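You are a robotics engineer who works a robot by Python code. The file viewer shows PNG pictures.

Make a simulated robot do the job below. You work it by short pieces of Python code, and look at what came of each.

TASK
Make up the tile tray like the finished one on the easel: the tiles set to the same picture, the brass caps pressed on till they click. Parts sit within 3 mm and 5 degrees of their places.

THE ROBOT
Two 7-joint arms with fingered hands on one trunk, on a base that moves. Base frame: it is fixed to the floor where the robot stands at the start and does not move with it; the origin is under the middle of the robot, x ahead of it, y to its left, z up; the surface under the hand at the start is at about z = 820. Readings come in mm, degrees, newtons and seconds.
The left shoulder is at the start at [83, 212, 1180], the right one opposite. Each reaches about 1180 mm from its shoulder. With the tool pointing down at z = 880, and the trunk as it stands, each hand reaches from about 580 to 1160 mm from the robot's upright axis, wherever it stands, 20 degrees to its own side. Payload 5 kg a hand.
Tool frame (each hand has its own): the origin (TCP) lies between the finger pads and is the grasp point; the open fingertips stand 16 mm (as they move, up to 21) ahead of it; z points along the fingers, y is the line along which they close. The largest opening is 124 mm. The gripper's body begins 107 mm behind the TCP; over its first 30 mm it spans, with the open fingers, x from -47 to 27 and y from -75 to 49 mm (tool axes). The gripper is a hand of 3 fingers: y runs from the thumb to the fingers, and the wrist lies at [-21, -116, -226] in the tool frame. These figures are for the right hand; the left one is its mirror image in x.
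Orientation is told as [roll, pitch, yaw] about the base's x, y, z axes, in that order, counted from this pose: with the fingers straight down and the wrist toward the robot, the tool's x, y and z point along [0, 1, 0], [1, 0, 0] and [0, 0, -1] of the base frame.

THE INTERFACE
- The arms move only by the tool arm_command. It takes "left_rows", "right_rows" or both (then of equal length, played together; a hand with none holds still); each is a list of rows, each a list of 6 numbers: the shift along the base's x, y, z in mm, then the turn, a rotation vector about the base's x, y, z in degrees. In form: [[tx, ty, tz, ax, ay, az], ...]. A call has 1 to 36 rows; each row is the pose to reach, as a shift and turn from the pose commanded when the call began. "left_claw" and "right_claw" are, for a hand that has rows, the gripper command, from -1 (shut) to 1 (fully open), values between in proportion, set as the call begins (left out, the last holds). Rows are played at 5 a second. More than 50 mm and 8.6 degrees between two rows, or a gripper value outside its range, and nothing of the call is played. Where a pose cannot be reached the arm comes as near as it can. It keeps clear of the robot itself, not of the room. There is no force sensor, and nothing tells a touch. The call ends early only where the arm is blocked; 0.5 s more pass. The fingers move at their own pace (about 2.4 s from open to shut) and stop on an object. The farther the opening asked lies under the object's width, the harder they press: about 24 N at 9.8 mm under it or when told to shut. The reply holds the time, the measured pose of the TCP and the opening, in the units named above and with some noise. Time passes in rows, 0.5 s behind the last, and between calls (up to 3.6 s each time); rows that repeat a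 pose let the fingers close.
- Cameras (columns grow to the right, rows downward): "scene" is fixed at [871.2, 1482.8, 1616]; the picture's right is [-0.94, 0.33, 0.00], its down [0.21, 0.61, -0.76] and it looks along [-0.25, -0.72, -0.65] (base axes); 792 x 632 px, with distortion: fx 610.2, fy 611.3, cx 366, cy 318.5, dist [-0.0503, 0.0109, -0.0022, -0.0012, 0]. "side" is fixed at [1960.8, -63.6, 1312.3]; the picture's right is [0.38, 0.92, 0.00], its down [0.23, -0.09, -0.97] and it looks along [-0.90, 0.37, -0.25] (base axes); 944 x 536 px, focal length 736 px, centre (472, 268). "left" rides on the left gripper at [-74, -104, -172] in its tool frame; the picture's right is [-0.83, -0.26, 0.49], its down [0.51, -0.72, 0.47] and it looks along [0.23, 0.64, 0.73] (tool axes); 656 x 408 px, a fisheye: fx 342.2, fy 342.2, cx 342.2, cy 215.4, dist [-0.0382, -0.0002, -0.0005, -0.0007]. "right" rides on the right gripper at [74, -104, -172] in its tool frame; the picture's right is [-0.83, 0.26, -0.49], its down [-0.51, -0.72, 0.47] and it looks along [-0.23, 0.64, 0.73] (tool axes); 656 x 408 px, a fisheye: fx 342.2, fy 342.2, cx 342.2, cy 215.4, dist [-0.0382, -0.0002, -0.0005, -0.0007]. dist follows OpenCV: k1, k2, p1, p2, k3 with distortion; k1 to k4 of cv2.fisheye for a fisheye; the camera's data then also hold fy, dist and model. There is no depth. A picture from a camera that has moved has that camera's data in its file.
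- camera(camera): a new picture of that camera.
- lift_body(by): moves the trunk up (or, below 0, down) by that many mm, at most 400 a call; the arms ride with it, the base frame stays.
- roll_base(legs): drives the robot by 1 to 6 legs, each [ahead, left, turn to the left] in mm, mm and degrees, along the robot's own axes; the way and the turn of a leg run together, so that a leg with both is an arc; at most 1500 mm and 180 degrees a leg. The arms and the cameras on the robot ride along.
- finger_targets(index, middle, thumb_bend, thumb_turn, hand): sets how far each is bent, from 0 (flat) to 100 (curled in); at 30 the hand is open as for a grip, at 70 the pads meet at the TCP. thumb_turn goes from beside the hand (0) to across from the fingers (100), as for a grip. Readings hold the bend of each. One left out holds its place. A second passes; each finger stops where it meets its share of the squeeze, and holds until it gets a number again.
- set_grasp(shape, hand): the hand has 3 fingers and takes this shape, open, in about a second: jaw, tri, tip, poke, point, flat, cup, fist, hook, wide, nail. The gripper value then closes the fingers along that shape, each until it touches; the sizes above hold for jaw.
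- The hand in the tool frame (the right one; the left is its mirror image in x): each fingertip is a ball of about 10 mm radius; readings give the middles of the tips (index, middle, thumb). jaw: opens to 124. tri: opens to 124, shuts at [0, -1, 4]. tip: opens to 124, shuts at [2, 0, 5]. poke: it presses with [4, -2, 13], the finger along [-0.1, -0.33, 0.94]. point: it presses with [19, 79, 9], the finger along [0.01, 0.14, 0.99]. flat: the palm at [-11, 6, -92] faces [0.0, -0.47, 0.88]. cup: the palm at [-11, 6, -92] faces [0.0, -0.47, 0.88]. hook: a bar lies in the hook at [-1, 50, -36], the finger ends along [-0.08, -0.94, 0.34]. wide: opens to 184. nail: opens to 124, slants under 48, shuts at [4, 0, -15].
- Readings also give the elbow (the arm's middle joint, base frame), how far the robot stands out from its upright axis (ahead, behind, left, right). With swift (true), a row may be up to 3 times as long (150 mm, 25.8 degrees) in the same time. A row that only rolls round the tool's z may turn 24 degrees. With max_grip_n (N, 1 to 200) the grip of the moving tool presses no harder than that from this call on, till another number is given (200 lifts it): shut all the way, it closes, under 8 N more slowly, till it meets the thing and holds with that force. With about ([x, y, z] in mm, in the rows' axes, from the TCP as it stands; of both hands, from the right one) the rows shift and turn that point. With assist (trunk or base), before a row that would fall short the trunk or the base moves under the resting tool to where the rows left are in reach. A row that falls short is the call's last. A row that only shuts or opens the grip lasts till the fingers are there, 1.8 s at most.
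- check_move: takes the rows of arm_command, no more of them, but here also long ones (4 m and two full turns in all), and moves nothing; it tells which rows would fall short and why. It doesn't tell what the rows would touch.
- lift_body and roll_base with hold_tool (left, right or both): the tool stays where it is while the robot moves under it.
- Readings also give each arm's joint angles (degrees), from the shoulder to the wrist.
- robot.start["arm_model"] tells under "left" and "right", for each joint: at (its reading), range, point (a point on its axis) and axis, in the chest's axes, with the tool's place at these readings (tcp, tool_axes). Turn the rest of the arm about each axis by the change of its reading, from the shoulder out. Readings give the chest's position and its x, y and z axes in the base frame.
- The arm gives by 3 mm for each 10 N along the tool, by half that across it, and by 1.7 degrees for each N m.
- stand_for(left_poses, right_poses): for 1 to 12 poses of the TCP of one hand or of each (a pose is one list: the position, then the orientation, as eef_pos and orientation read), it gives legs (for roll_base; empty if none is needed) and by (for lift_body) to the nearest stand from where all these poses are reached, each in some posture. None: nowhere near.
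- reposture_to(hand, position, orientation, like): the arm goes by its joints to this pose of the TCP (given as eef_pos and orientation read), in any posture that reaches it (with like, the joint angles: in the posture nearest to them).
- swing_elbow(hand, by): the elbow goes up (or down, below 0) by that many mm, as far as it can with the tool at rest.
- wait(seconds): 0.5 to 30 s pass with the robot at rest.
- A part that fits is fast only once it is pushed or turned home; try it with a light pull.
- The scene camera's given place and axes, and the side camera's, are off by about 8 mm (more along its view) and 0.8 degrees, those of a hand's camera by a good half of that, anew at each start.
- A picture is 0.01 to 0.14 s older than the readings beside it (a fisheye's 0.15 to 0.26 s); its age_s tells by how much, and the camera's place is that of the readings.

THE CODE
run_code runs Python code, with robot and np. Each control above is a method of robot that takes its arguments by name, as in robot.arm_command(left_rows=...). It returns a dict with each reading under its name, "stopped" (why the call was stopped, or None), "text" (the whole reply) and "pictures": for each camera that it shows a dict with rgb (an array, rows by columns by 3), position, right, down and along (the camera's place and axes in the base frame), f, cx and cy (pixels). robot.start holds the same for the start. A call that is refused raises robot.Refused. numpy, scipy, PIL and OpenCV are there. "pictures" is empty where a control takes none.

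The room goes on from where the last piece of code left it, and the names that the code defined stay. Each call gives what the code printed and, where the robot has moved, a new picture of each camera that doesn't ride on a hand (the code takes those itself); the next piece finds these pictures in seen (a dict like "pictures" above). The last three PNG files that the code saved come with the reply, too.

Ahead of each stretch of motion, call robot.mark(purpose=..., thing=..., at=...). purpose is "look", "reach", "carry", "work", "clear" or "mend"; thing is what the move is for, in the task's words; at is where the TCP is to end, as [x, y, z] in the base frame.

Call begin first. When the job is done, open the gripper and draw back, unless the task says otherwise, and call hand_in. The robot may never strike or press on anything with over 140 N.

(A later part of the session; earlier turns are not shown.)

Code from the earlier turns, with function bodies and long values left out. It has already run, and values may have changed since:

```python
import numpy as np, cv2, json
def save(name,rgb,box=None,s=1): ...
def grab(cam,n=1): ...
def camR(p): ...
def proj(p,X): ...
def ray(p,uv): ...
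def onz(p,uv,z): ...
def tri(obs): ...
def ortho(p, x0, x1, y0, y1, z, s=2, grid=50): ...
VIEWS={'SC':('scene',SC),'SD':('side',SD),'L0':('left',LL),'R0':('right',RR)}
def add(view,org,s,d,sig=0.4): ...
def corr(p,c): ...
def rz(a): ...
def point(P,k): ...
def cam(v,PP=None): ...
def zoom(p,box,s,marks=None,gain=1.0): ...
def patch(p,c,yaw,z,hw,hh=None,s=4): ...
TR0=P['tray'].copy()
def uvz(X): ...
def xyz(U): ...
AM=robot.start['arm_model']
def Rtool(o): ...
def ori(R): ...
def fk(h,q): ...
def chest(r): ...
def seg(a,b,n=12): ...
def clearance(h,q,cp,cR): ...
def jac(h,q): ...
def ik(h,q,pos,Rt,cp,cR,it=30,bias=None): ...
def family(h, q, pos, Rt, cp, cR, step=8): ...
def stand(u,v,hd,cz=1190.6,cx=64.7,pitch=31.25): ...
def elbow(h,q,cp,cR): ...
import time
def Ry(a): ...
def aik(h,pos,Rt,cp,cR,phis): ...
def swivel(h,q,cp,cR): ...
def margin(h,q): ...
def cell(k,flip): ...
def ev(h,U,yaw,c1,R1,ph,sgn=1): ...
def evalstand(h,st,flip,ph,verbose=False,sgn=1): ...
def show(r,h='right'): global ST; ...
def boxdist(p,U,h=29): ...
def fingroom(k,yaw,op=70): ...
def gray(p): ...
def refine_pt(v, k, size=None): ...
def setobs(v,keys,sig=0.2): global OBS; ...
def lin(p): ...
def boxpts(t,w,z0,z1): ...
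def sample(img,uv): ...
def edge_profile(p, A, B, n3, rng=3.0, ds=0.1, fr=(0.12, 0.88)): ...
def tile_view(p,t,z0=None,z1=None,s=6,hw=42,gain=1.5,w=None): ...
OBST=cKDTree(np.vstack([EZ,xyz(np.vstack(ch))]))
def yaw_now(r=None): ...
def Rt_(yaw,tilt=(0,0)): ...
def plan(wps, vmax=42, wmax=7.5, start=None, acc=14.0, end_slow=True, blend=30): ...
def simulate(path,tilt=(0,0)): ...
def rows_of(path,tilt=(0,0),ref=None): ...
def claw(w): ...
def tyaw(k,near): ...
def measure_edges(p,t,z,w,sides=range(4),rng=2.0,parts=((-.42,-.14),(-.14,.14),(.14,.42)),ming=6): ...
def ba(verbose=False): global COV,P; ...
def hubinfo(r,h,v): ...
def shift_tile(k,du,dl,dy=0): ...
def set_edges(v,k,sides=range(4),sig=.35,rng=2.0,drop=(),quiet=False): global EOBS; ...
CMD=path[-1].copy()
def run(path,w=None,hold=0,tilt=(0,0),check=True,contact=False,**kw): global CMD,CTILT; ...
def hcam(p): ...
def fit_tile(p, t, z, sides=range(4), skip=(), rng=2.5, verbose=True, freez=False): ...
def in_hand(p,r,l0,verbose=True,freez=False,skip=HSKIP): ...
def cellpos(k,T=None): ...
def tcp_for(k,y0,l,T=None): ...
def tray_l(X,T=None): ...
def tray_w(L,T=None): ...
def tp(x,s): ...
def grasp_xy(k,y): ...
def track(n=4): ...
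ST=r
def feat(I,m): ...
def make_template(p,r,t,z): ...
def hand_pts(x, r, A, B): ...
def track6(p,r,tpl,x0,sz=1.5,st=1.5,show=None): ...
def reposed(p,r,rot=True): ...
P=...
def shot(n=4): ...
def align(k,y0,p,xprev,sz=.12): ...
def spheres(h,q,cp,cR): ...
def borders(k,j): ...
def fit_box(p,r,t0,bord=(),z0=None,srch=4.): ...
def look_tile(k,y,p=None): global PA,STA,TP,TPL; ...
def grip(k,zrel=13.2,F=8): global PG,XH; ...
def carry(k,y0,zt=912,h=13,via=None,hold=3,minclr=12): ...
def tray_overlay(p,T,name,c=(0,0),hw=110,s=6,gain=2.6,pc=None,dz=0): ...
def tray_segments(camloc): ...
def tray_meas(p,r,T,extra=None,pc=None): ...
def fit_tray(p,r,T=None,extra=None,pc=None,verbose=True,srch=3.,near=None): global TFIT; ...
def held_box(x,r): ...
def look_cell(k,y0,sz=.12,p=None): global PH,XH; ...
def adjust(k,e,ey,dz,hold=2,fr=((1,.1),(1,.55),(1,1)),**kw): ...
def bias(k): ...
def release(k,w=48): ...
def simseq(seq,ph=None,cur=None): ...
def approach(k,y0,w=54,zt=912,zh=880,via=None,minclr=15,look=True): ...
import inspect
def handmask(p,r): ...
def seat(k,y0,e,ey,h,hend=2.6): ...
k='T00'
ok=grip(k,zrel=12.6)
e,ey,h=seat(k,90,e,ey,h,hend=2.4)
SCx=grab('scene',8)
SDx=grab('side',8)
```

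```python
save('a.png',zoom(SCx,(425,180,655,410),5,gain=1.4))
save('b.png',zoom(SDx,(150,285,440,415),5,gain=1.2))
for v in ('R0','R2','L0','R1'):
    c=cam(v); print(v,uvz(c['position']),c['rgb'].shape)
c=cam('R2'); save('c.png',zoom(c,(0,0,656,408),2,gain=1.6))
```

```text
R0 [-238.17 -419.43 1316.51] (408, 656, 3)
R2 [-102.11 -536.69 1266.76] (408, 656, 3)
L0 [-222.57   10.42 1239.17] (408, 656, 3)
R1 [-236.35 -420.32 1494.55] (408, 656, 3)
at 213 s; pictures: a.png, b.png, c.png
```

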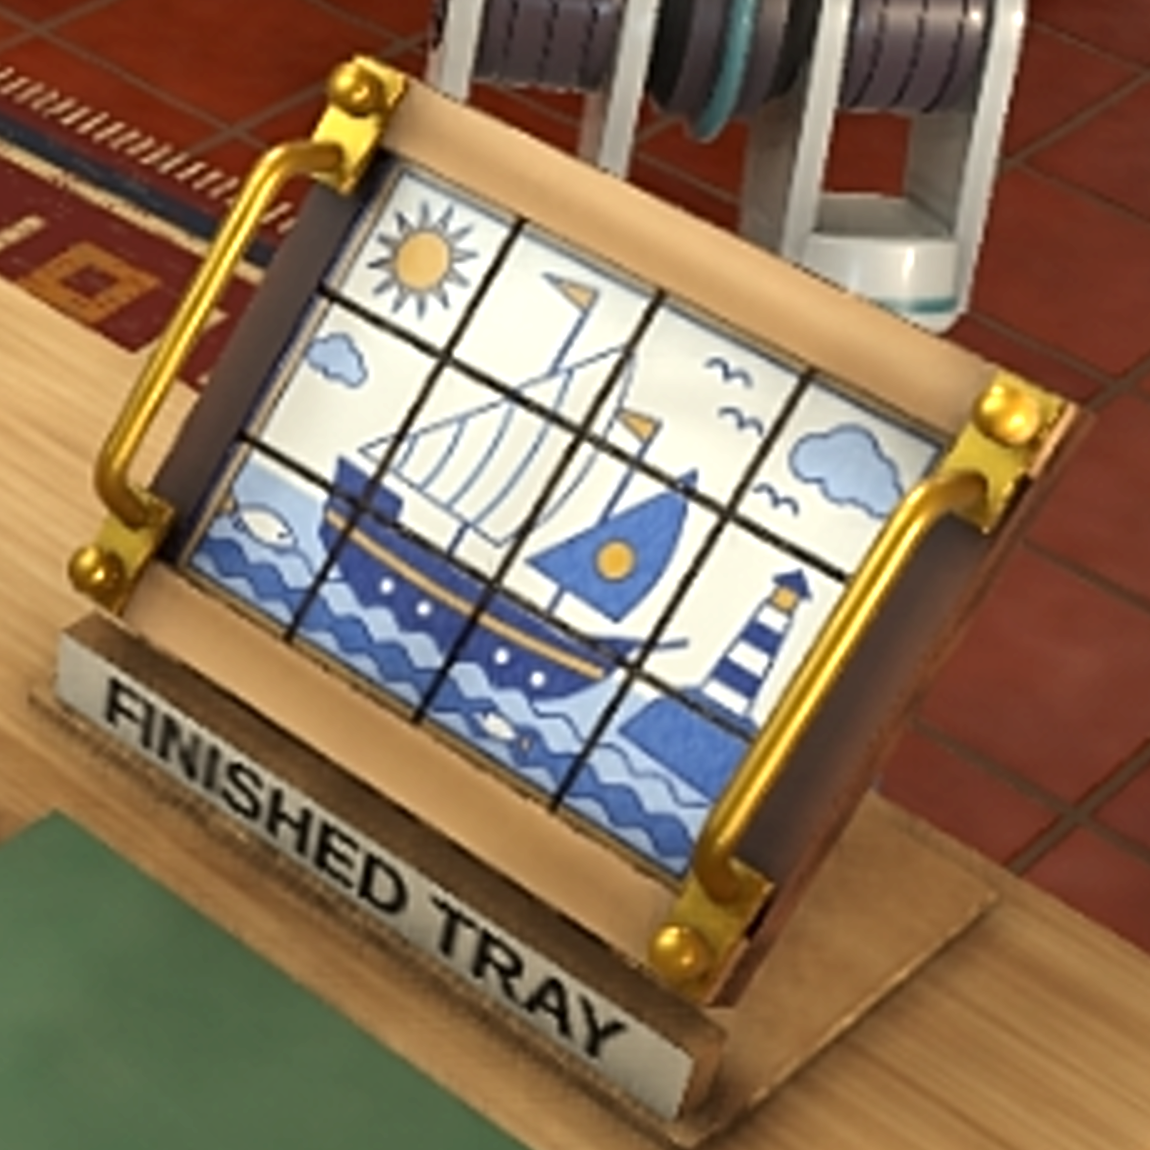

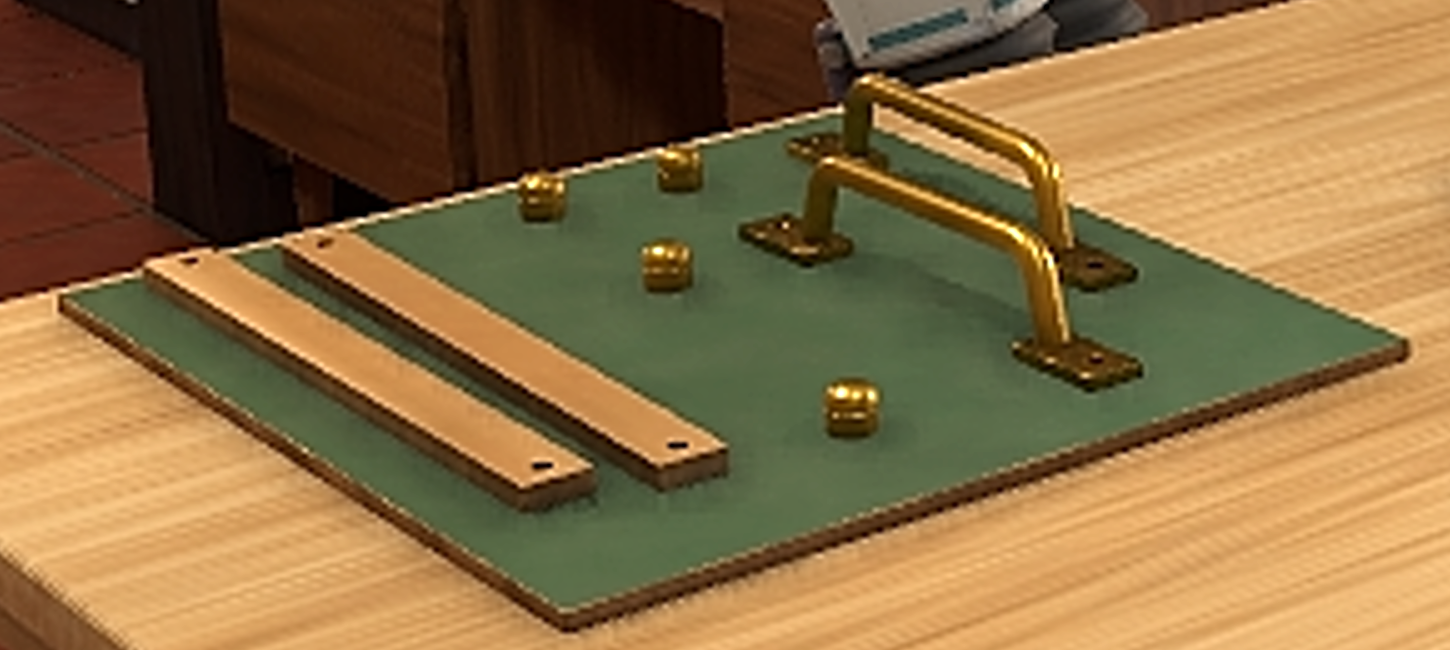

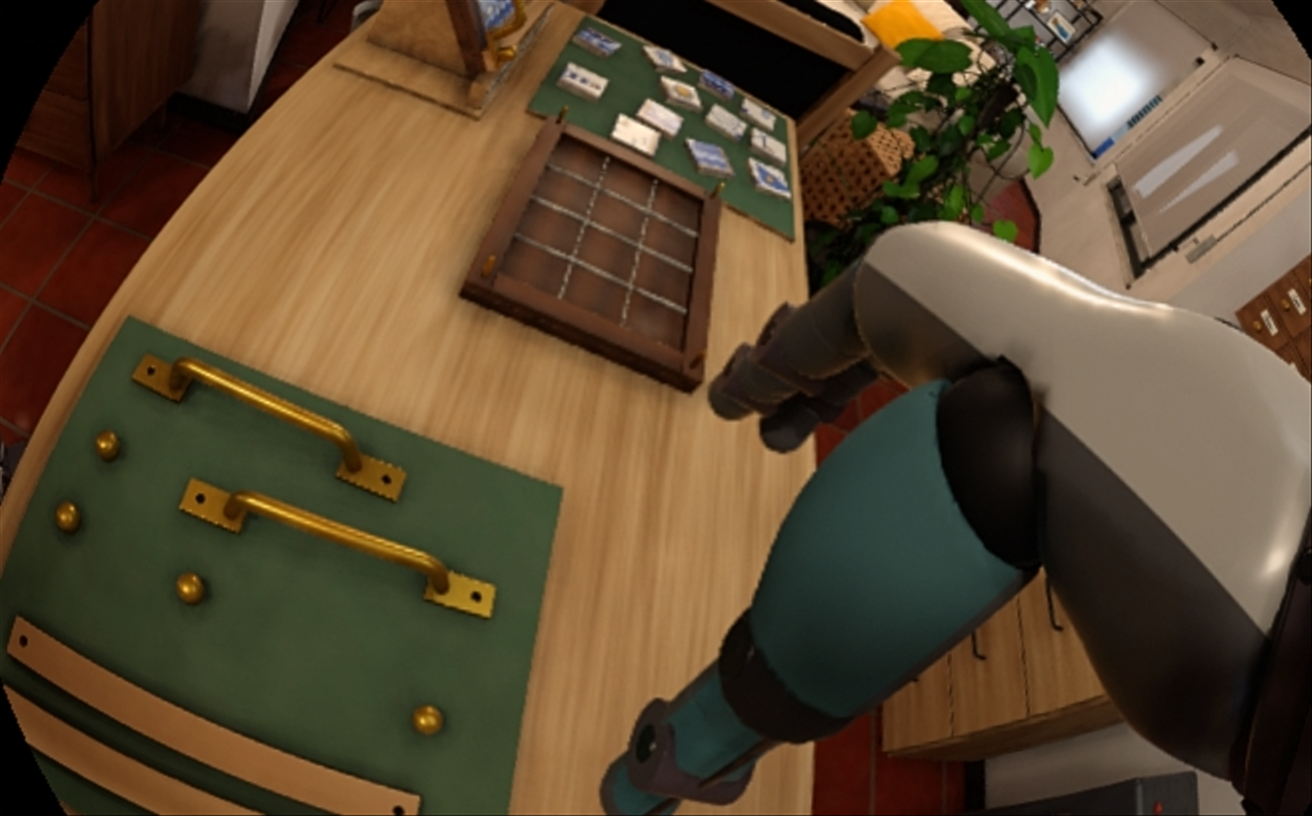

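```python
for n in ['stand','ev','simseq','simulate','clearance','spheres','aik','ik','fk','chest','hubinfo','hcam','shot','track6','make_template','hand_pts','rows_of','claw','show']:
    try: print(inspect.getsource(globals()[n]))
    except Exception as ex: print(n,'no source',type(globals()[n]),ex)
print(OBST)
print(ST['text'])
c=cam('R2'); C0=xyz([-180,-460,0])
save('a.png',np.clip(patch(c,C0,TR0[2],837.5,170,200,s=3)*1.6,0,255).astype(np.uint8))
```

```text
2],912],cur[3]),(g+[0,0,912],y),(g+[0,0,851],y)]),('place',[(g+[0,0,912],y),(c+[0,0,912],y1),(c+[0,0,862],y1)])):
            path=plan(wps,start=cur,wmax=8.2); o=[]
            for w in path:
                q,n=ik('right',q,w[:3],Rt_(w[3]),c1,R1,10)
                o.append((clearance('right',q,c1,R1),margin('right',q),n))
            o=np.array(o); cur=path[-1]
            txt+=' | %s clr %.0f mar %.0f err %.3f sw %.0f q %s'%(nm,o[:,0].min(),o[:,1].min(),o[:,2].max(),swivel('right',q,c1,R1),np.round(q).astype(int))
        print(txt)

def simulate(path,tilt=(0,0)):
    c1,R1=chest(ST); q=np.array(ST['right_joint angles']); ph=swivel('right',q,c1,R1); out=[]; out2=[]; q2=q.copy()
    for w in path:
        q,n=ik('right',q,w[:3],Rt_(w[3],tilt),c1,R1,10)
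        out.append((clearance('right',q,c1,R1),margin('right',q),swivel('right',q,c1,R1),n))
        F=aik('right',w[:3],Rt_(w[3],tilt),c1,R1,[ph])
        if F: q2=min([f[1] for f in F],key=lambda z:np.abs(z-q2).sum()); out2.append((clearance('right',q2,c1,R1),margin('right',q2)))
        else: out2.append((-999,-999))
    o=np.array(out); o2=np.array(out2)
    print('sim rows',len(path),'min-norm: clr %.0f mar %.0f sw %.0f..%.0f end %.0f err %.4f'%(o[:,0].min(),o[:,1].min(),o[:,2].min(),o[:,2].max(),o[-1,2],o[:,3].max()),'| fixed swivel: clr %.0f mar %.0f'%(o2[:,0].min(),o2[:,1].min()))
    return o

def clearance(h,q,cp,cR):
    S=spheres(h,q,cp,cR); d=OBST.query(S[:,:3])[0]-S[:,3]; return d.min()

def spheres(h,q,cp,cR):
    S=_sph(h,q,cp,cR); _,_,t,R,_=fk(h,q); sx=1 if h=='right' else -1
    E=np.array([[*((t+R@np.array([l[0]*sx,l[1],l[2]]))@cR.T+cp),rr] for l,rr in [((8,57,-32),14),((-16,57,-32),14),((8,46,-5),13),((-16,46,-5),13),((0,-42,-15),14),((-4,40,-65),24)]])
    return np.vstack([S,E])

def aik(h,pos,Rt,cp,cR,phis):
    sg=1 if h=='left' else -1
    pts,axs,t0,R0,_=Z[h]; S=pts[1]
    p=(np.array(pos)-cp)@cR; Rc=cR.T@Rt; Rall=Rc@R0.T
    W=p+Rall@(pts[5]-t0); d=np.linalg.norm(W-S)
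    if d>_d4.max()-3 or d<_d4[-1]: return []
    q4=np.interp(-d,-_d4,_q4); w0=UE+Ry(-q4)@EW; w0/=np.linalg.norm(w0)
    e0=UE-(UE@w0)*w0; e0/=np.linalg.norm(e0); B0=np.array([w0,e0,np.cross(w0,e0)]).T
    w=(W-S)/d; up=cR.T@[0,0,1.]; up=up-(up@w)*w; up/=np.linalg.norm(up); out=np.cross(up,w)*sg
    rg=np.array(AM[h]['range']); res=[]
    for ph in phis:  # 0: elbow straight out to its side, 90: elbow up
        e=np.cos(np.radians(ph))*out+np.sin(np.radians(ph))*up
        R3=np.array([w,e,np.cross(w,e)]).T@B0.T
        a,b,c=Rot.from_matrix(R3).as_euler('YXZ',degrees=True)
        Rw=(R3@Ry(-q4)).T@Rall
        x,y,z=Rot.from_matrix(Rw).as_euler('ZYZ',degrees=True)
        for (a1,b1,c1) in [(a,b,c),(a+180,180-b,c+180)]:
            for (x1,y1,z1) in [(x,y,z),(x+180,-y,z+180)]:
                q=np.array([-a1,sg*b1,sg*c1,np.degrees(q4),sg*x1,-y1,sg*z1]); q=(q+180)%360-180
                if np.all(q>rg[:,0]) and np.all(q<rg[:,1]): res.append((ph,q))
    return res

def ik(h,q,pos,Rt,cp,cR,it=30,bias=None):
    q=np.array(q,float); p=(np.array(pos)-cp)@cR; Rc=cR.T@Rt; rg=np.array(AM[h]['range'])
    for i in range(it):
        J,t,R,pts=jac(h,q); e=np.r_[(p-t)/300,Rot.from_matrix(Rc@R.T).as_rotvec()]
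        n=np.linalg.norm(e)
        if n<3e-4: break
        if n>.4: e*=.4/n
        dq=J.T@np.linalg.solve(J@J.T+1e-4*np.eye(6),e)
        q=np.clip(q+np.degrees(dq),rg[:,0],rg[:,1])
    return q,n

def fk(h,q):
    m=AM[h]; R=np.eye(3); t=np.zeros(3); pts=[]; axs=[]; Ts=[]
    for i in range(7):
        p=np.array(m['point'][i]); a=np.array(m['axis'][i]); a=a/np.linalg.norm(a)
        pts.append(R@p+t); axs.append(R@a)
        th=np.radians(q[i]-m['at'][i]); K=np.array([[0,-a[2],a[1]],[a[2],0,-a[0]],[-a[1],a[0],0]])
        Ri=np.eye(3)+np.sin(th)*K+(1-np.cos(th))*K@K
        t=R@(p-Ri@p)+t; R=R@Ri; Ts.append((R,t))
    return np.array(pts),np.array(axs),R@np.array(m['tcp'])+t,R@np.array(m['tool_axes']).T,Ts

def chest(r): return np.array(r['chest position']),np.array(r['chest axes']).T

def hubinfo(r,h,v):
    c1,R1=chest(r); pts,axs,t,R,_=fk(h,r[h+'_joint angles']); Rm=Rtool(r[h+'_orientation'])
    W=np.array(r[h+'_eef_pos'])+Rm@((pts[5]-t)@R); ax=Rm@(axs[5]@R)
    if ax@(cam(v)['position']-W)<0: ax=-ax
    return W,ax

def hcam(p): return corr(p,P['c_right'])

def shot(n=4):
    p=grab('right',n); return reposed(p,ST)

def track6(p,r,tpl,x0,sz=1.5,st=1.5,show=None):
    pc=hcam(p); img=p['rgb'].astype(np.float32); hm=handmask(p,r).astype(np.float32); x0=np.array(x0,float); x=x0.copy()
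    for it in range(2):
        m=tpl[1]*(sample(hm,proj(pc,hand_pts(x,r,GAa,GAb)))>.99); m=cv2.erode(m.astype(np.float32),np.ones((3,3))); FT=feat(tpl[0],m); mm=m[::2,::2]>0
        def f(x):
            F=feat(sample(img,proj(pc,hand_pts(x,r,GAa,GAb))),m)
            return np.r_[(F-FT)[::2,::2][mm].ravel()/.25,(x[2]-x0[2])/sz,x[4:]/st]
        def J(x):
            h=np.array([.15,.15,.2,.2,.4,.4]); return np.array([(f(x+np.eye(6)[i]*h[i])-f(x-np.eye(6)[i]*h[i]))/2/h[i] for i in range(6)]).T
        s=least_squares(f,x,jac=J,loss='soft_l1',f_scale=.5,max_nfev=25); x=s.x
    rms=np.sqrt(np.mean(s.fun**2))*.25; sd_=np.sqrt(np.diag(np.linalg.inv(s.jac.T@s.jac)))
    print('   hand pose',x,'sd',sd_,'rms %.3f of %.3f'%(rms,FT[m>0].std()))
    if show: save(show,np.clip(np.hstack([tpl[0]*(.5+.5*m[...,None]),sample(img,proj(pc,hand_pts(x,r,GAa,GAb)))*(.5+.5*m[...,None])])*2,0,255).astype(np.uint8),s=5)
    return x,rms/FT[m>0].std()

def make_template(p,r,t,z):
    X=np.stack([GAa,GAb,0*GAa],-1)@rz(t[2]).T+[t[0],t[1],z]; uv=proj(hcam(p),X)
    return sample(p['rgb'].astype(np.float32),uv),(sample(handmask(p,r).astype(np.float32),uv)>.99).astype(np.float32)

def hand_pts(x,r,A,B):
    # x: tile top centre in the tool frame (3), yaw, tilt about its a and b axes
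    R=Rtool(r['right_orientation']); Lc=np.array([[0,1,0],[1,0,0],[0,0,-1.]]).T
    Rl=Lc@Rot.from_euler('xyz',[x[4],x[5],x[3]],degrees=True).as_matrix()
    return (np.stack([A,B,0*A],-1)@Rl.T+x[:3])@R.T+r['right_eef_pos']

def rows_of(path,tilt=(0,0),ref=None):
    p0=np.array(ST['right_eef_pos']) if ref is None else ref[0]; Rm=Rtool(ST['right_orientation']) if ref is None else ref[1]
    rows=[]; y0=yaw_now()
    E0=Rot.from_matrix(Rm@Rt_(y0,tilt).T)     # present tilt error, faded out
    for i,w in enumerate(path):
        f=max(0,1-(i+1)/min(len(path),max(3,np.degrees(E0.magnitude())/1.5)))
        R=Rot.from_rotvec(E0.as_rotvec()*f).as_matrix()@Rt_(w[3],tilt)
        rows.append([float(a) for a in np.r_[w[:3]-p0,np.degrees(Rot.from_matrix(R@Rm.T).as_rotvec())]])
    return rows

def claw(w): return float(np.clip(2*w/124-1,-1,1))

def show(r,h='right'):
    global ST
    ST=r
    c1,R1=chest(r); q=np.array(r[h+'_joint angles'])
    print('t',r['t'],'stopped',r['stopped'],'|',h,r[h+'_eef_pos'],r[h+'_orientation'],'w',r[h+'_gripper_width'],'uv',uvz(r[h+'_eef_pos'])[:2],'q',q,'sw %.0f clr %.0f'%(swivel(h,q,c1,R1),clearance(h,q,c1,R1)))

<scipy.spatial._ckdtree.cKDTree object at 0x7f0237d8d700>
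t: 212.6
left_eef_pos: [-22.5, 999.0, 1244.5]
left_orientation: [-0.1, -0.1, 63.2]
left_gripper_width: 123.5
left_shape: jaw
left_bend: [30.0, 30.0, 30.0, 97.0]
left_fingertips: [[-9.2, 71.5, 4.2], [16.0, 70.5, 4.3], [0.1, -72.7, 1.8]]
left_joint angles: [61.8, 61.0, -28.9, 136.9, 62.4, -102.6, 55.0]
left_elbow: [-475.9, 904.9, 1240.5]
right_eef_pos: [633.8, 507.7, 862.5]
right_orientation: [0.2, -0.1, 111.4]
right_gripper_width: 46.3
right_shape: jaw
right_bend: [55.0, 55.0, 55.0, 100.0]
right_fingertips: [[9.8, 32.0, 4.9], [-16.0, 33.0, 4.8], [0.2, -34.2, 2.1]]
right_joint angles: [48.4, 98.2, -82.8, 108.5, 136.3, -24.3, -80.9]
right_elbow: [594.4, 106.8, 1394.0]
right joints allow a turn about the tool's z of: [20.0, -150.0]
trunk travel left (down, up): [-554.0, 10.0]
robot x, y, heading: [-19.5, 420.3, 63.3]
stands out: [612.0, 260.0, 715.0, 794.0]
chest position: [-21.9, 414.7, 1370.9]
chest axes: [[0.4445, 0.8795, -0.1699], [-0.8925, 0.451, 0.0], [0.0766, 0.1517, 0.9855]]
at 213 s; pictures: a.png
```

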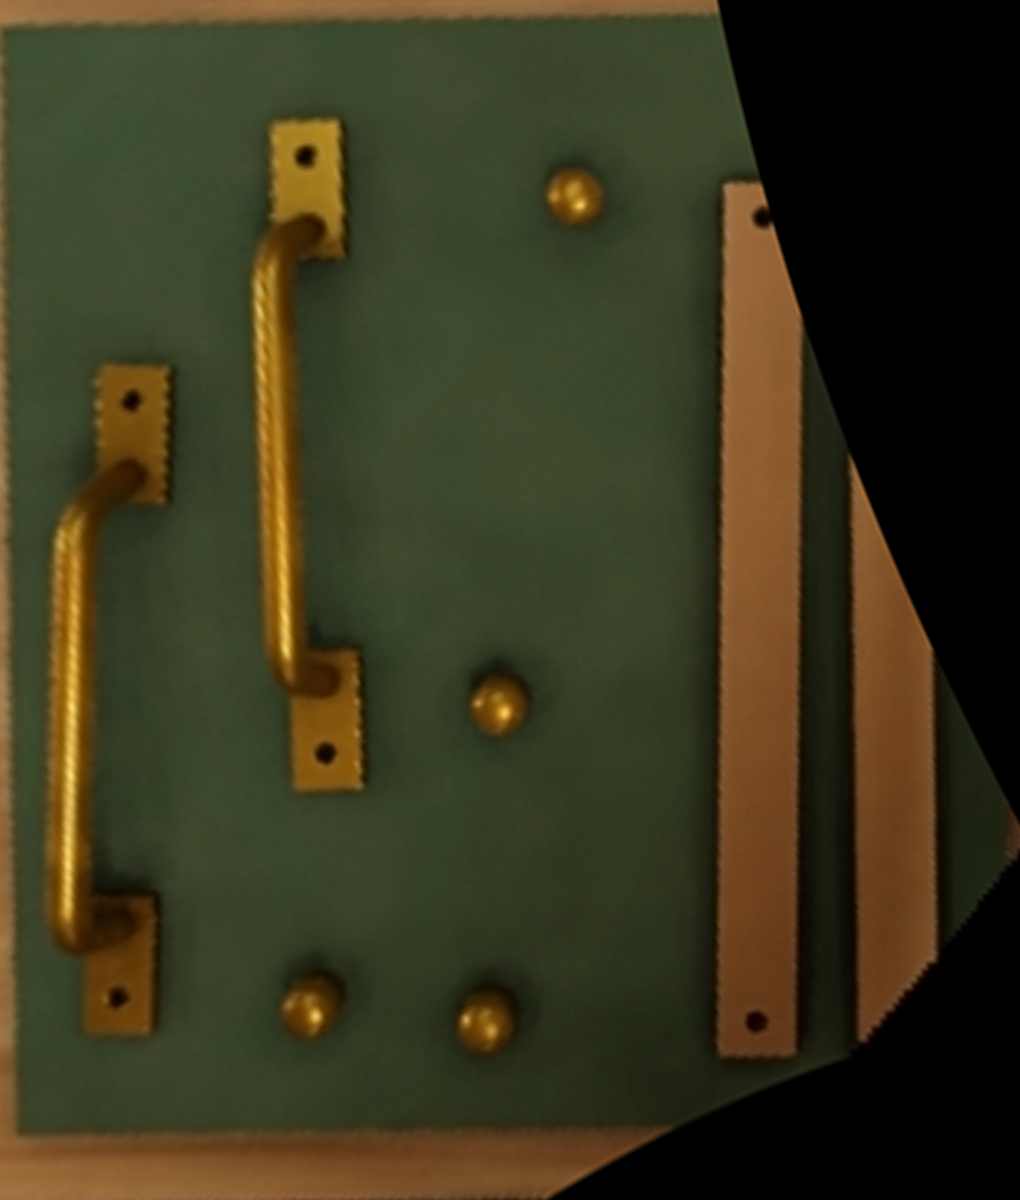

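```python
print(AM['right']['range'])
O=OBST.data; U_=np.array([uvz(x) for x in O[::20]]); 
m=(U_[:,1]<500)&(U_[:,1]>0); print(len(O),U_[m].min(0),U_[m].max(0))
for zz in range(830,1090,30):
    mm=m&(abs(U_[:,2]-zz)<15)
    if mm.any(): print(zz,U_[mm].min(0)[:2],U_[mm].max(0)[:2])
print(robot.start['text'][:1500])
```

```text
[[-66.0, 170.0], [-23.0, 147.0], [-147.0, 147.0], [2.0, 144.0], [-164.0, 164.0], [-115.0, 115.0], [-172.0, 172.0]]
1174 [-372.46  118.    830.  ] [-178.  420. 1072.]
830 [-178.  118.] [-178.    405.62]
860 [-372.46  132.38] [-184.  420.]
890 [-367.38  146.76] [-190.    362.48]
920 [-362.31  175.52] [-216.   348.1]
950 [-357.23  189.9 ] [-233.33  333.71]
980 [-352.15  175.52] [-250.67  348.1 ]
1010 [-347.08  134.  ] [-216.33  402.  ]
1040 [-302.67  247.43] [-302.67  391.24]
1070 [-342.  118.] [-320.  420.]
t: 0.0
left_eef_pos: [557.9, 622.6, 1064.7]
left_orientation: [0.1, 0.0, 0.0]
left_gripper_width: 123.5
left_shape: jaw
left_bend: [30.0, 30.0, 30.0, 97.0]
left_fingertips: [[-9.2, 71.5, 4.2], [16.0, 70.5, 4.3], [0.1, -72.7, 1.8]]
left_joint angles: [25.9, 67.3, 40.7, 112.4, 73.2, -92.8, 6.9]
left_elbow: [97.0, 661.6, 1014.1]
right_eef_pos: [691.7, 62.7, 1150.3]
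right_orientation: [0.0, 0.1, 0.0]
right_gripper_width: 123.8
right_shape: jaw
right_bend: [30.0, 30.0, 30.0, 97.0]
right_fingertips: [[9.4, 70.7, 4.2], [-15.9, 72.4, 4.9], [-1.1, -72.1, 2.1]]
right_joint angles: [139.8, 26.4, -86.5, 110.0, -107.1, 91.1, -97.1]
right_elbow: [503.4, -396.1, 1322.1]
trunk travel left (down, up): [-374.0, 189.0]
robot x, y, heading: [0.4, -1.1, 0.0]
stands out: [786.0, 278.0, 747.0, 465.0]
chest position: [64.7, 0.6, 1190.6]
chest axes: [[0.8549, 0.0, -0.5188], [0.0, 1.0, 0.0], [0.5188, 0.0, 0.8549]]
at 213 s; pictures: none, as the robot has not moved
```

```python
cR2=cam('R2'); cR0=cam('R0')
cSD=corr(SDx,P['c_side']) if 'c_side' in P else None
print([k_ for k_ in P if k_.startswith('c_') or k_.startswith('v_')], VIEWS['SD'][0],VIEWS['SC'][0])
# ortho positions in R2 at z=837.5 (px/3 from the last patch)
def patch2uv(px,py,C=(-180,-460),hw=170,hh=200,s=3): return np.array([C[0]+hh-(py+.5)/s,C[1]+hw-(px+.5)/s])
capo={'c1':(575,197),'c2':(499,705),'c3':(486,1022),'c4':(311,1007)}
sdpx={'c1':(320.5,366.5),'c2':(283.5,338),'c3':(258.4,324.4),'c4':(286,318.7)}
CAP={}
for n_,(a_,b_) in capo.items():
    X=xyz([*patch2uv(a_,b_),837.5]); uvR=proj(cR2,X)
    Y,res_=tri([(cR2,uvR),(cSD,np.array(sdpx[n_]))]); CAP[n_]=Y; print(n_,Y,uvz(Y),res_)
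ims=[]
for n_ in CAP:
    row=[]
    for c_,w_ in ((cSD,12),(cR2,14),(cR0,14)):
        u_,v_=proj(c_,CAP[n_]); im=zoom(c_,(u_-w_,v_-w_,u_+w_,v_+w_),280/2/w_,gain=1.5); row.append(im[:278,:278])
    ims.append(np.vstack(row))
save('a.png',np.hstack(ims))
print(np.linalg.norm(cSD['position']-CAP['c1']),cSD['f'])
```

```text
['c_scene', 'c_side', 'c_left', 'c_right', 'v_L0', 'v_R0', 'v_L2', 'v_R2', 'v_R3', 'v_R4', 'v_R5', 'v_R7', 'v_H12'] side scene
c1 [790.83 149.28 836.32] [ -45.62 -481.57  836.32] [array([ 0.1, -0.1]), array([-0.1,  0. ])]
c2 [623.12 112.59 836.31] [-215.4  -456.12  836.31] [array([ 0.1, -0.1]), array([-0.1,  0. ])]
c3 [522.19  78.76 835.65] [-321.76 -451.77  835.65] [array([ 0., -0.]), array([-0.,  0.])]
c4 [506.21 135.2  835.99] [-316.59 -393.34  835.99] [array([-0.,  0.]), array([ 0., -0.])]
1287.8331370342587 736.3
at 213 s; pictures: a.png
```

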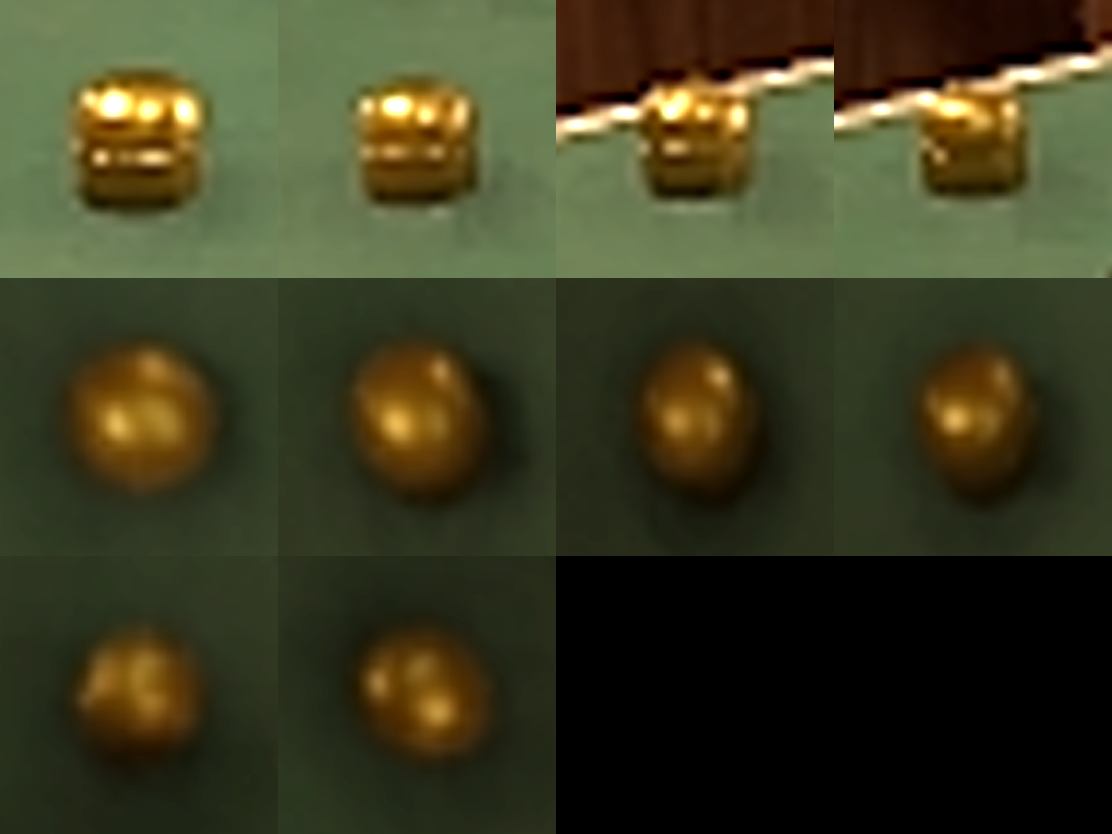

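```python
p=shot(); pc=hcam(p); R=Rtool(ST['right_orientation']); T0=np.array(ST['right_eef_pos'])
L=[]
for x_ in np.arange(-145,146,10):
    for y_ in (-13,13): L.append((x_,y_,14))
L+=[(-137,0,14),(130,0,14)]
L2=[(-104,0,45),(96,0,45),(-104,0,55),(96,0,55)]
im=zoom(p,(0,0,656,408),2,marks=proj(pc,np.array(L)@R.T+T0),gain=1.6)
for u_,v_ in proj(pc,np.array(L2)@R.T+T0): cv2.circle(im,(int(u_*2),int(v_*2)),5,(0,255,255),1)
save('a.png',im)
```

```text
at 213 s; pictures: a.png
```

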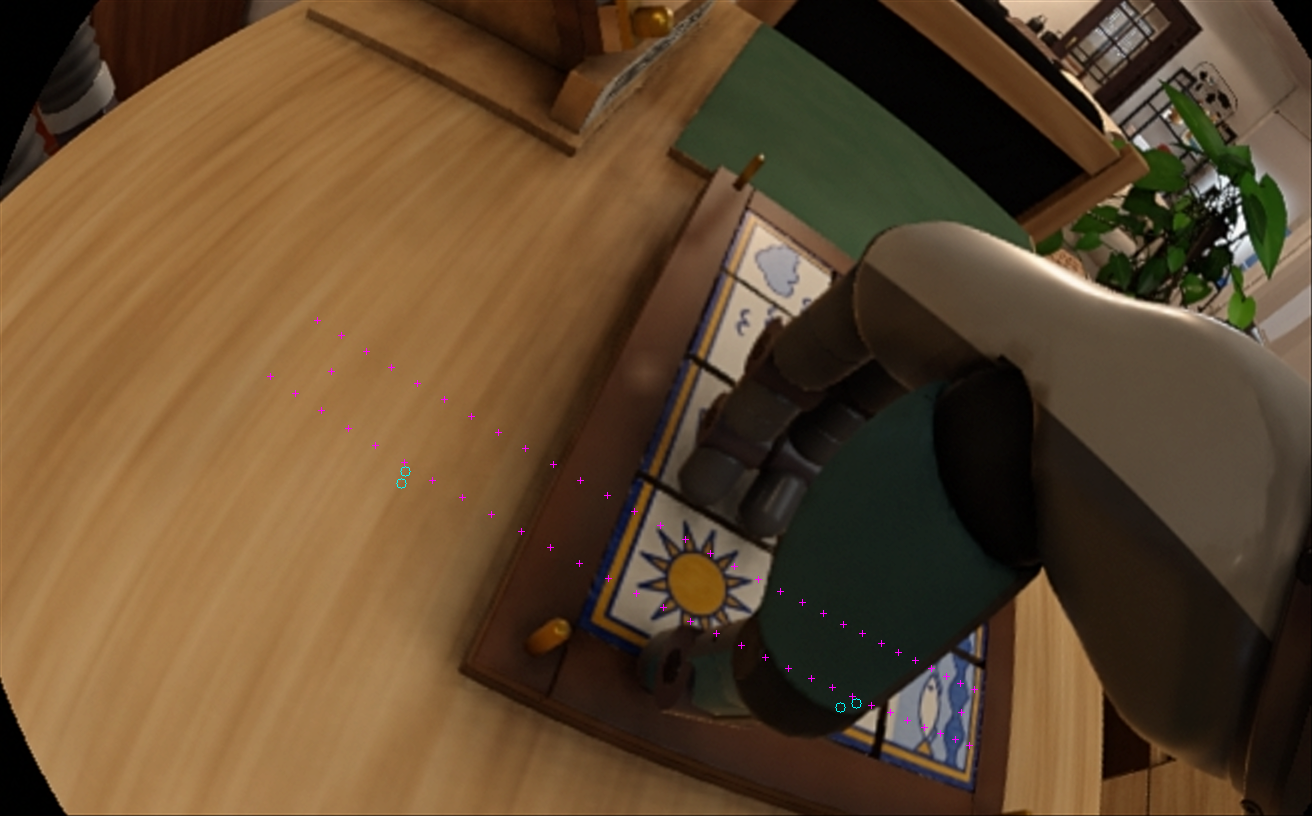

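```python
def uvp(n,z=0): return uvz(np.r_[P[n][:2],z])
def mid(a,b_):
    A,B=uvp(a),uvp(b_); d=A-B; return (A+B)/2,np.degrees(np.arctan2(d[1],d[0]))
PARTS={n:mid(n+'f',n+'n') for n in ('sA','sB','hA','hB')}
print(PARTS)
c1,R1=chest(ST); bx=np.array(ST['robot x, y, heading'])
Rb=rz(bx[2]); CHL=((c1-[bx[0],bx[1],0])@Rb, Rb.T@R1); print(CHL[0])
def chest_at(u,v,hd):
    b=xyz([u,v,0]); Rb=rz(TR0[2]+hd); return b+Rb@CHL[0],Rb@CHL[1]
QL=np.array(ST['left_joint angles']); QR=np.array(ST['right_joint angles'])
def seq_list(ys=(0,0),cy=90):
    S=[]
    S+=[(PARTS['sA'][0],90,851),((100,0),ys[0],861),(PARTS['sB'][0],90,851),((-100,0),ys[1],861)]
    S+=[(PARTS['hB'][0],90,880),((0,133.6),90,910),(PARTS['hA'][0],90,880),((0,-133.6),90,910)]
    for c_,t_ in (('c4',(-100,133.6)),('c3',(100,133.6)),('c2',(-100,-133.6)),('c1',(100,-133.6))): S+=[(uvz(CAP[c_]),cy,845),(t_,cy,876)]
    return S
def simstand(u,v,hd,S,verbose=False,ph=None,step=2):
    c1,R1=chest(ST); q,_=ik('right',QR,np.r_[CMD[:2],945],Rt_(CMD[3]),c1,R1,30)
    c2,R2_=chest_at(u,v,hd); _,_,t,R,_=fk('right',q); pos=R2_@t+c2; Rw=R2_@R
    yw=np.degrees(np.arctan2(Rw[1,1],Rw[0,1]))-TR0[2]; yw=(yw+110)%360-110
    if ph is not None:
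        F=aik('right',pos,Rw,c2,R2_,[ph]); q=min([f[1] for f in F],key=lambda z:np.abs(z-q).sum())
    cur=np.r_[pos,yw]; SL=spheres('left',QL,c2,R2_); res=[]
    for U_,y,z in S:
        g=xyz([U_[0],U_[1],0]); path=plan([(np.r_[cur[:2],940],cur[3]),(g+[0,0,940],y),(g+[0,0,z],y)],start=cur,wmax=8.2); o=[]
        for w in list(path[::step])+[path[-1]]:
            q0=q; q,n=ik('right',q,w[:3],Rt_(w[3]),c2,R2_,12); SR=spheres('right',q,c2,R2_)
            dl=(np.linalg.norm(SR[:,None,:3]-SL[None,:,:3],axis=2)-SR[:,None,3]-SL[None,:,3]).min()
            o.append(((OBST.query(SR[:,:3])[0]-SR[:,3]).min(),margin('right',q),abs(q[5]),dl,-n,-np.abs(q-q0).max()/step))
        o=np.array(o).min(0); cur=path[-1]; res.append(o)
        if verbose: print(np.round(U_[:2]),y,'clr %.0f mar %.0f j6 %.0f left %.0f err %.3f dq %.0f'%tuple(o),'sw %.0f'%swivel('right',q,c2,R2_),np.round(q).astype(int))
        if o[4]<-.01 and not verbose: break
    return np.array(res).min(0)
t0=time.time(); S_=seq_list()
for hd in (0,20,40):
    for v_ in (-100,-250,-400):
        for u_ in (-710,-800):
            print(u_,v_,hd,np.round(simstand(u_,v_,hd,S_),2))
print(time.time()-t0)
```

```text
{'sA': (array([-186.25, -543.01,    0.  ]), np.float64(-0.36432311681944235)), 'sB': (array([-200.12, -587.16,    0.  ]), np.float64(0.7729046357380139)), 'hA': (array([-132.06, -394.17,    0.  ]), np.float64(1.9946370459077736)), 'hB': (array([-214.19, -330.04,    0.  ]), np.float64(-1.3447916499201649))}
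[  -6.08   -0.37 1370.9 ]
-710 -100 0 [ 40.06   9.14  29.59 102.75  -0.   -16.5 ]
-800 -100 0 [ 40.07   0.    29.55 123.82  -4.6  -50.25]
-710 -250 0 [ 40.07   0.    29.13  22.12  -5.68 -78.3 ]
-800 -250 0 [200.45   0.    29.17  74.65  -0.42 -15.53]
-710 -400 0 [217.38   0.     7.45  10.35  -8.06 -61.23]
-800 -400 0 [178.77   0.    28.92  38.05  -5.66 -83.59]
-710 -100 20 [ 40.07   0.     0.15 266.62  -0.49 -28.48]
-800 -100 20 [ 40.08   0.    30.24 136.08  -4.85 -37.96]
-710 -250 20 [ 40.09   6.76  22.11 152.43  -0.   -21.05]
-800 -250 20 [ 40.09   0.    29.47  92.25  -4.85 -55.53]
-710 -400 20 [  40.1     0.     28.82   44.56   -5.71 -112.22]
-800 -400 20 [ 194.2     0.     28.96  184.63   -6.48 -109.22]
-710 -100 40 [265.42   0.     2.12 442.05  -0.79 -16.65]
-800 -100 40 [259.3    0.     6.39 442.31  -1.14 -22.66]
-710 -250 40 [343.04   0.     0.36 441.61  -1.25 -17.55]
-800 -250 40 [ 16.72   0.    14.77 309.6   -1.33 -33.68]
-710 -400 40 [ 40.1    0.     2.11 224.52  -0.01 -28.47]
-800 -400 40 [142.01   0.    13.36 137.65  -2.64 -25.64]
4.948153257369995
at 213 s; pictures: none, as the robot has not moved
```

```python
print(np.round(simstand(-710,-100,0,S_,verbose=True),2))
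print(np.round(simstand(-710,-250,20,S_,verbose=True),2))
out=[]
for ys in ((0,0),(180,180),(0,180)):
  S_=seq_list(ys)
  for hd in (-10,0,10,20,30):
    for v_ in (0,-60,-120,-180,-240,-300):
        for u_ in (-700,-740):
            o=simstand(u_,v_,hd,S_)
            if o[4]>-.01: out.append((ys,u_,v_,hd,np.round(o,1)))
for o in sorted(out,key=lambda o:-o[4][1])[:25]: print(o)
```

```text
[-186. -543.] 90 clr 590 mar 30 j6 30 left 474 err -0.000 dq -7 sw 6 [ 52  72 -65  91 115 -62 -89]
[100   0] 0 clr 178 mar 34 j6 48 left 168 err -0.000 dq -13 sw -26 [ 68  11 -74  71  25 -68  63]
[-200. -587.] 90 clr 182 mar 34 j6 46 left 161 err -0.000 dq -13 sw 12 [ 57  75 -73  88 121 -62 -95]
[-100    0] 0 clr 40 mar 23 j6 42 left 141 err -0.000 dq -16 sw -25 [ 61  21 -80 103  18 -85  79]
[-214. -330.] 90 clr 42 mar 23 j6 43 left 134 err -0.000 dq -16 sw 7 [ 73  65 -91 111 103 -46 -60]
[  0. 134.] 90 clr 125 mar 29 j6 47 left 158 err -0.000 dq -6 sw -9 [ 81   6 -89  63  98 -51 -43]
[-132. -394.] 90 clr 145 mar 29 j6 52 left 161 err -0.000 dq -5 sw 5 [ 72  62 -85  96 112 -55 -72]
[   0. -134.] 90 clr 257 mar 45 j6 55 left 335 err -0.000 dq -4 sw -5 [ 80  33 -86  79 105 -55 -55]
[-317. -393.] 90 clr 259 mar 22 j6 41 left 335 err -0.000 dq -6 sw 16 [ 66  77 -93 118 103 -41 -68]
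[-100.  134.] 90 clr 46 mar 19 j6 41 left 111 err -0.000 dq -6 sw -11 [ 77  12 -90  80  85 -47 -28]
[-322. -452.] 90 clr 43 mar 21 j6 43 left 103 err -0.000 dq -6 sw 19 [ 66  81 -93 115 111 -43 -79]
[100. 134.] 90 clr 180 mar 9 j6 43 left 166 err -0.000 dq -13 sw -17 [ 80 -14 -80  15 108 -61 -74]
[-215. -456.] 90 clr 203 mar 11 j6 51 left 169 err -0.000 dq -11 sw 12 [ 66  72 -86 101 114 -51 -80]
[-100. -134.] 90 clr 198 mar 35 j6 49 left 319 err -0.000 dq -5 sw -4 [ 75  40 -88  95  95 -49 -45]
[ -46. -482.] 90 clr 199 mar 46 j6 49 left 310 err -0.000 dq -5 sw 3 [ 70  55 -80  72 118 -65 -89]
[ 100. -134.] 90 clr 327 mar 43 j6 62 left 389 err -0.000 dq -5 sw -8 [ 79  20 -83  51 110 -62 -72]
[ 40.06   9.14  29.59 102.75  -0.   -16.5 ]
[-186. -543.] 90 clr 590 mar 28 j6 29 left 483 err -0.000 dq -3 sw 26 [ 46  90 -75 110 121 -35 -79]
[100   0] 0 clr 178 mar 25 j6 36 left 263 err -0.000 dq -16 sw -29 [ 65  17 -66  70  20 -75  71]
[-200. -587.] 90 clr 182 mar 25 j6 34 left 258 err -0.000 dq -17 sw 31 [ 45  94 -77 109 129 -35 -89]
[-100    0] 0 clr 40 mar 15 j6 30 left 159 err -0.000 dq -21 sw -36 [ 53  20 -66  99  10 -95  81]
[-214. -330.] 90 clr 42 mar 15 j6 39 left 152 err -0.000 dq -14 sw 6 [ 52  74 -73 123  82 -39 -30]
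[  0. 134.] 90 clr 125 mar 18 j6 39 left 246 err -0.000 dq -7 sw -24 [ 73  13 -71  61  80 -55 -31]
[-132. -394.] 90 clr 145 mar 30 j6 43 left 252 err -0.000 dq -6 sw 7 [ 50  76 -67 111  99 -43 -50]
[   0. -134.] 90 clr 258 mar 30 j6 43 left 414 err -0.000 dq -5 sw -16 [ 66  42 -67  88  86 -56 -36]
[-317. -393.] 90 clr 259 mar 8 j6 27 left 407 err -0.000 dq -6 sw 20 [ 40  84 -75 131  72 -27 -28]
[-100.  134.] 90 clr 46 mar 7 j6 28 left 193 err -0.000 dq -6 sw -28 [ 66  16 -70  77  67 -55 -18]
[-322. -452.] 90 clr 43 mar 7 j6 22 left 188 err -0.000 dq -7 sw 29 [ 35  90 -74 130  86 -22 -45]
[100. 134.] 90 clr 180 mar 9 j6 23 left 290 err -0.000 dq -13 sw -35 [ 77  -3 -59  21  85 -58 -61]
[-215. -456.] 90 clr 203 mar 20 j6 33 left 291 err -0.000 dq -12 sw 19 [ 34  84 -62 118 101 -33 -58]
[-100. -134.] 90 clr 198 mar 21 j6 33 left 372 err -0.000 dq -6 sw -21 [ 53  44 -60 101  74 -57 -26]
[ -46. -482.] 90 clr 199 mar 37 j6 53 left 366 err -0.000 dq -5 sw 2 [ 39  71 -50  93 108 -53 -70]
[ 100. -134.] 90 clr 327 mar 47 j6 53 left 432 err -0.000 dq -5 sw -26 [ 64  32 -56  65  87 -63 -53]
[ 40.09   6.76  22.11 152.43  -0.   -21.05]
((0, 0), -740, 0, 10, array([ 40.1,  21.3,  29.9, 275.6,  -0. , -20.6]))
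((0, 0), -700, 0, 0, array([ 40.1,  20.9,  29.8, 187.7,  -0. , -18.6]))
((0, 0), -740, -60, 10, array([ 40.1,  20.6,  29.8, 225. ,  -0. , -19.4]))
((0, 0), -700, -60, 0, array([ 40.1,  19.9,  29.7, 133.5,  -0. , -17.7]))
((0, 0), -740, 0, 0, array([ 40.1,  18.2,  29.8, 198.6,  -0. , -17.6]))
((0, 0), -700, 0, 10, array([ 40.1,  16. ,  29.8, 267.1,  -0. , -22.2]))
((0, 0), -700, -60, 10, array([ 40.1,  15.8,  29.7, 224.2,  -0. , -20.1]))
((0, 0), -740, -120, 10, array([ 40.1,  14.4,  29.6, 179.3,  -0. , -18. ]))
((0, 180), -700, -60, 10, array([ 42.8,  13.3,  29.7, 230.2,  -0. , -15.7]))
((0, 180), -700, 0, 10, array([ 42.8,  13.2,  29.8, 267.1,  -0. , -16.7]))
((0, 0), -700, -120, 10, array([ 40.1,  12.8,  29.6, 178.3,  -0. , -19.5]))
((0, 180), -700, -120, 10, array([ 42.8,  12.8,  29.6, 180.5,  -0. , -15.3]))
((0, 180), -740, 0, 10, array([ 42.8,  12.3,  29.9, 281.1,  -0. , -15.6]))
((0, 180), -740, -120, 20, array([ 42.8,  12.3,  22.9, 294.9,  -0. , -18.4]))
((0, 180), -740, -60, 10, array([ 42.8,  12.2,  29.8, 246. ,  -0. , -15. ]))
((0, 180), -740, -60, 20, array([ 42.8,  12.1,  24.8, 327.1,  -0. , -17.8]))
((0, 180), -740, -120, 10, array([ 42.8,  12. ,  29.6, 199.2,  -0. , -14.2]))
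((0, 0), -740, -180, 20, array([ 40.1,  11.8,  22.9, 212.7,  -0. , -21.9]))
((0, 180), -740, -180, 20, array([ 42.8,  11.8,  21.7, 256.7,  -0. , -16.6]))
((0, 180), -700, -60, 0, array([ 42.8,  11.3,  29.7, 133.5,  -0. , -13.6]))
((0, 180), -700, 0, 0, array([ 42.8,  11.2,  29.8, 187.7,  -0. , -14.4]))
((0, 0), -700, -180, 10, array([ 40.1,  11. ,  29.4, 131.9,  -0. , -18.5]))
((0, 180), -700, -180, 10, array([ 42.8,  11. ,  29.4, 131.9,  -0. , -14.4]))
((0, 0), -700, 0, -10, array([ 40. ,  10.3,  29.7,  90.8,  -0. , -16.3]))
((0, 180), -740, 0, 0, array([ 42.8,   9.3,  29.8, 198.6,  -0. , -13.5]))
at 213 s; pictures: none, as the robot has not moved
```

```python
print(uvz([bx[0],bx[1],0]),bx[2]-TR0[2])
S_=seq_list((0,0))
for hd in (-10,-5,0,5,10):
    print(hd,np.round(simstand(-706,60,hd,S_),2))
print(np.round(simstand(-706,60,0,S_,verbose=True),2))
# left arm over the easel during the turn
for hd in range(42,-6,-6):
    c2,R2_=chest_at(-706,60,hd); print(hd,'left clr %.0f'%clearance('left',QL,c2,R2_),end='; ')
```

```text
[-706.26   60.32    0.  ] 42.43170242003583
-10 [ 40.04  16.92  29.85 144.83  -0.   -17.63]
-5 [ 40.05  24.32  30.   194.61  -0.   -18.36]
0 [ 40.05  21.77  29.94 235.69  -0.   -19.17]
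5 [ 40.06  19.3   30.1  270.62  -0.   -19.95]
10 [ 40.06  16.94  28.98 309.66  -0.   -22.11]
[-186. -543.] 90 clr 505 mar 31 j6 30 left 475 err -0.000 dq -9 sw 12 [  55   73  -69   72  124  -73 -107]
[100   0] 0 clr 178 mar 39 j6 43 left 285 err -0.000 dq -14 sw -14 [ 70  28 -79  81  32 -62  62]
[-200. -587.] 90 clr 182 mar 35 j6 41 left 277 err -0.000 dq -14 sw 17 [  62   75  -78   67  129  -74 -114]
[-100    0] 0 clr 40 mar 22 j6 36 left 260 err -0.000 dq -18 sw -13 [ 64  40 -84 113  22 -76  79]
[-214. -330.] 90 clr 42 mar 22 j6 37 left 252 err -0.000 dq -19 sw 15 [ 76  76 -95 102 119 -52 -84]
[  0. 134.] 90 clr 125 mar 38 j6 49 left 268 err -0.000 dq -4 sw -0 [ 84  23 -94  76 106 -49 -49]
[-132. -394.] 90 clr 145 mar 40 j6 49 left 274 err -0.000 dq -4 sw 12 [ 75  69 -90  84 124 -62 -92]
[   0. -134.] 90 clr 257 mar 40 j6 57 left 448 err -0.000 dq -4 sw 3 [ 82  45 -90  79 116 -57 -70]
[-317. -393.] 90 clr 259 mar 33 j6 49 left 449 err -0.000 dq -5 sw 24 [ 70  86 -98 106 123 -49 -95]
[-100.  134.] 90 clr 46 mar 27 j6 44 left 241 err -0.000 dq -6 sw -2 [ 80  29 -94  92  92 -44 -35]
[-322. -452.] 90 clr 43 mar 29 j6 45 left 236 err -0.000 dq -6 sw 26 [  70   88  -97  100  127  -53 -103]
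[100. 134.] 90 clr 180 mar 34 j6 53 left 317 err -0.000 dq -8 sw -6 [ 81  11 -88  47 112 -57 -68]
[-215. -456.] 90 clr 203 mar 34 j6 57 left 319 err -0.000 dq -7 sw 19 [  68   77  -89   87  127  -60 -101]
[-100. -134.] 90 clr 198 mar 37 j6 51 left 452 err -0.000 dq -5 sw 3 [ 76  53 -90  95 108 -51 -63]
[ -46. -482.] 90 clr 199 mar 38 j6 51 left 441 err -0.000 dq -5 sw 9 [  73   56  -84   53  126  -75 -107]
[ 100. -134.] 90 clr 327 mar 38 j6 65 left 429 err -0.000 dq -4 sw -1 [ 80  31 -86  51 119 -65 -83]
[ 40.05  21.77  29.94 235.69  -0.   -19.17]
42 left clr 291; 36 left clr 249; 30 left clr 215; 24 left clr 192; 18 left clr 178; 12 left clr 172; 6 left clr 178; 0 left clr 193;
at 213 s; pictures: none, as the robot has not moved
```

```python
gA=xyz([PARTS['sA'][0][0],PARTS['sA'][0][1],0])
robot.mark(purpose='reach',thing='wooden strip',at=[float(gA[0]),float(gA[1]),852.])
path=plan([(np.r_[CMD[:2],945],CMD[3])],start=CMD); o=simulate(path)
r=run(path,w=18,contact=True)
r=robot.roll_base(legs=[[0,0,-45]]); show(r); print(r['robot x, y, heading'],r['chest position'],r['right_fingertips'],r['right_bend'])
CMD=np.r_[ST['right_eef_pos'],yaw_now()]; print(CMD)
p=shot(); PM=p; STM=ST; save('a.png',zoom(p,(0,0,656,408),2,gain=1.6))
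```

```text
sim rows 6 min-norm: clr 178 mar 29 sw 32..35 end 32 err 0.0002 | fixed swivel: clr 178 mar 26
t 214.3 stopped None | right [635.8, 507.0, 942.9] [0.2, -0.2, 110.9] w 20.0 uv [-63.06 -92.1 ] q [ 49.1 104.8 -76.9 113.8 133.2 -29.  -73.2] sw 33 clr 191
   err [ 1.54 -1.69 -2.1 ] yaw err -0.20 tips [[7.6, 16.4, 3.8], [-15.2, 18.9, 3.9], [0.9, -16.7, 2.9]] chest z 1370.9
t 217.2 stopped None | right [506.9, 21.0, 943.2] [0.1, 0.0, 66.5] w 17.8 uv [-356.63 -500.3 ] q [ 49.1 104.8 -76.9 113.8 133.1 -29.  -73.2] sw 33 clr 554
[-22.3, 422.2, 18.8] [-25.3, 419.0, 1371.6] [[7.5, 17.7, 4.8], [-15.2, 18.0, 5.2], [0.0, -18.9, 4.3]] [64.0, 64.0, 64.0, 100.0]
[506.9   21.   943.2   45.63]
at 217 s; pictures: scene, side, a.png
```

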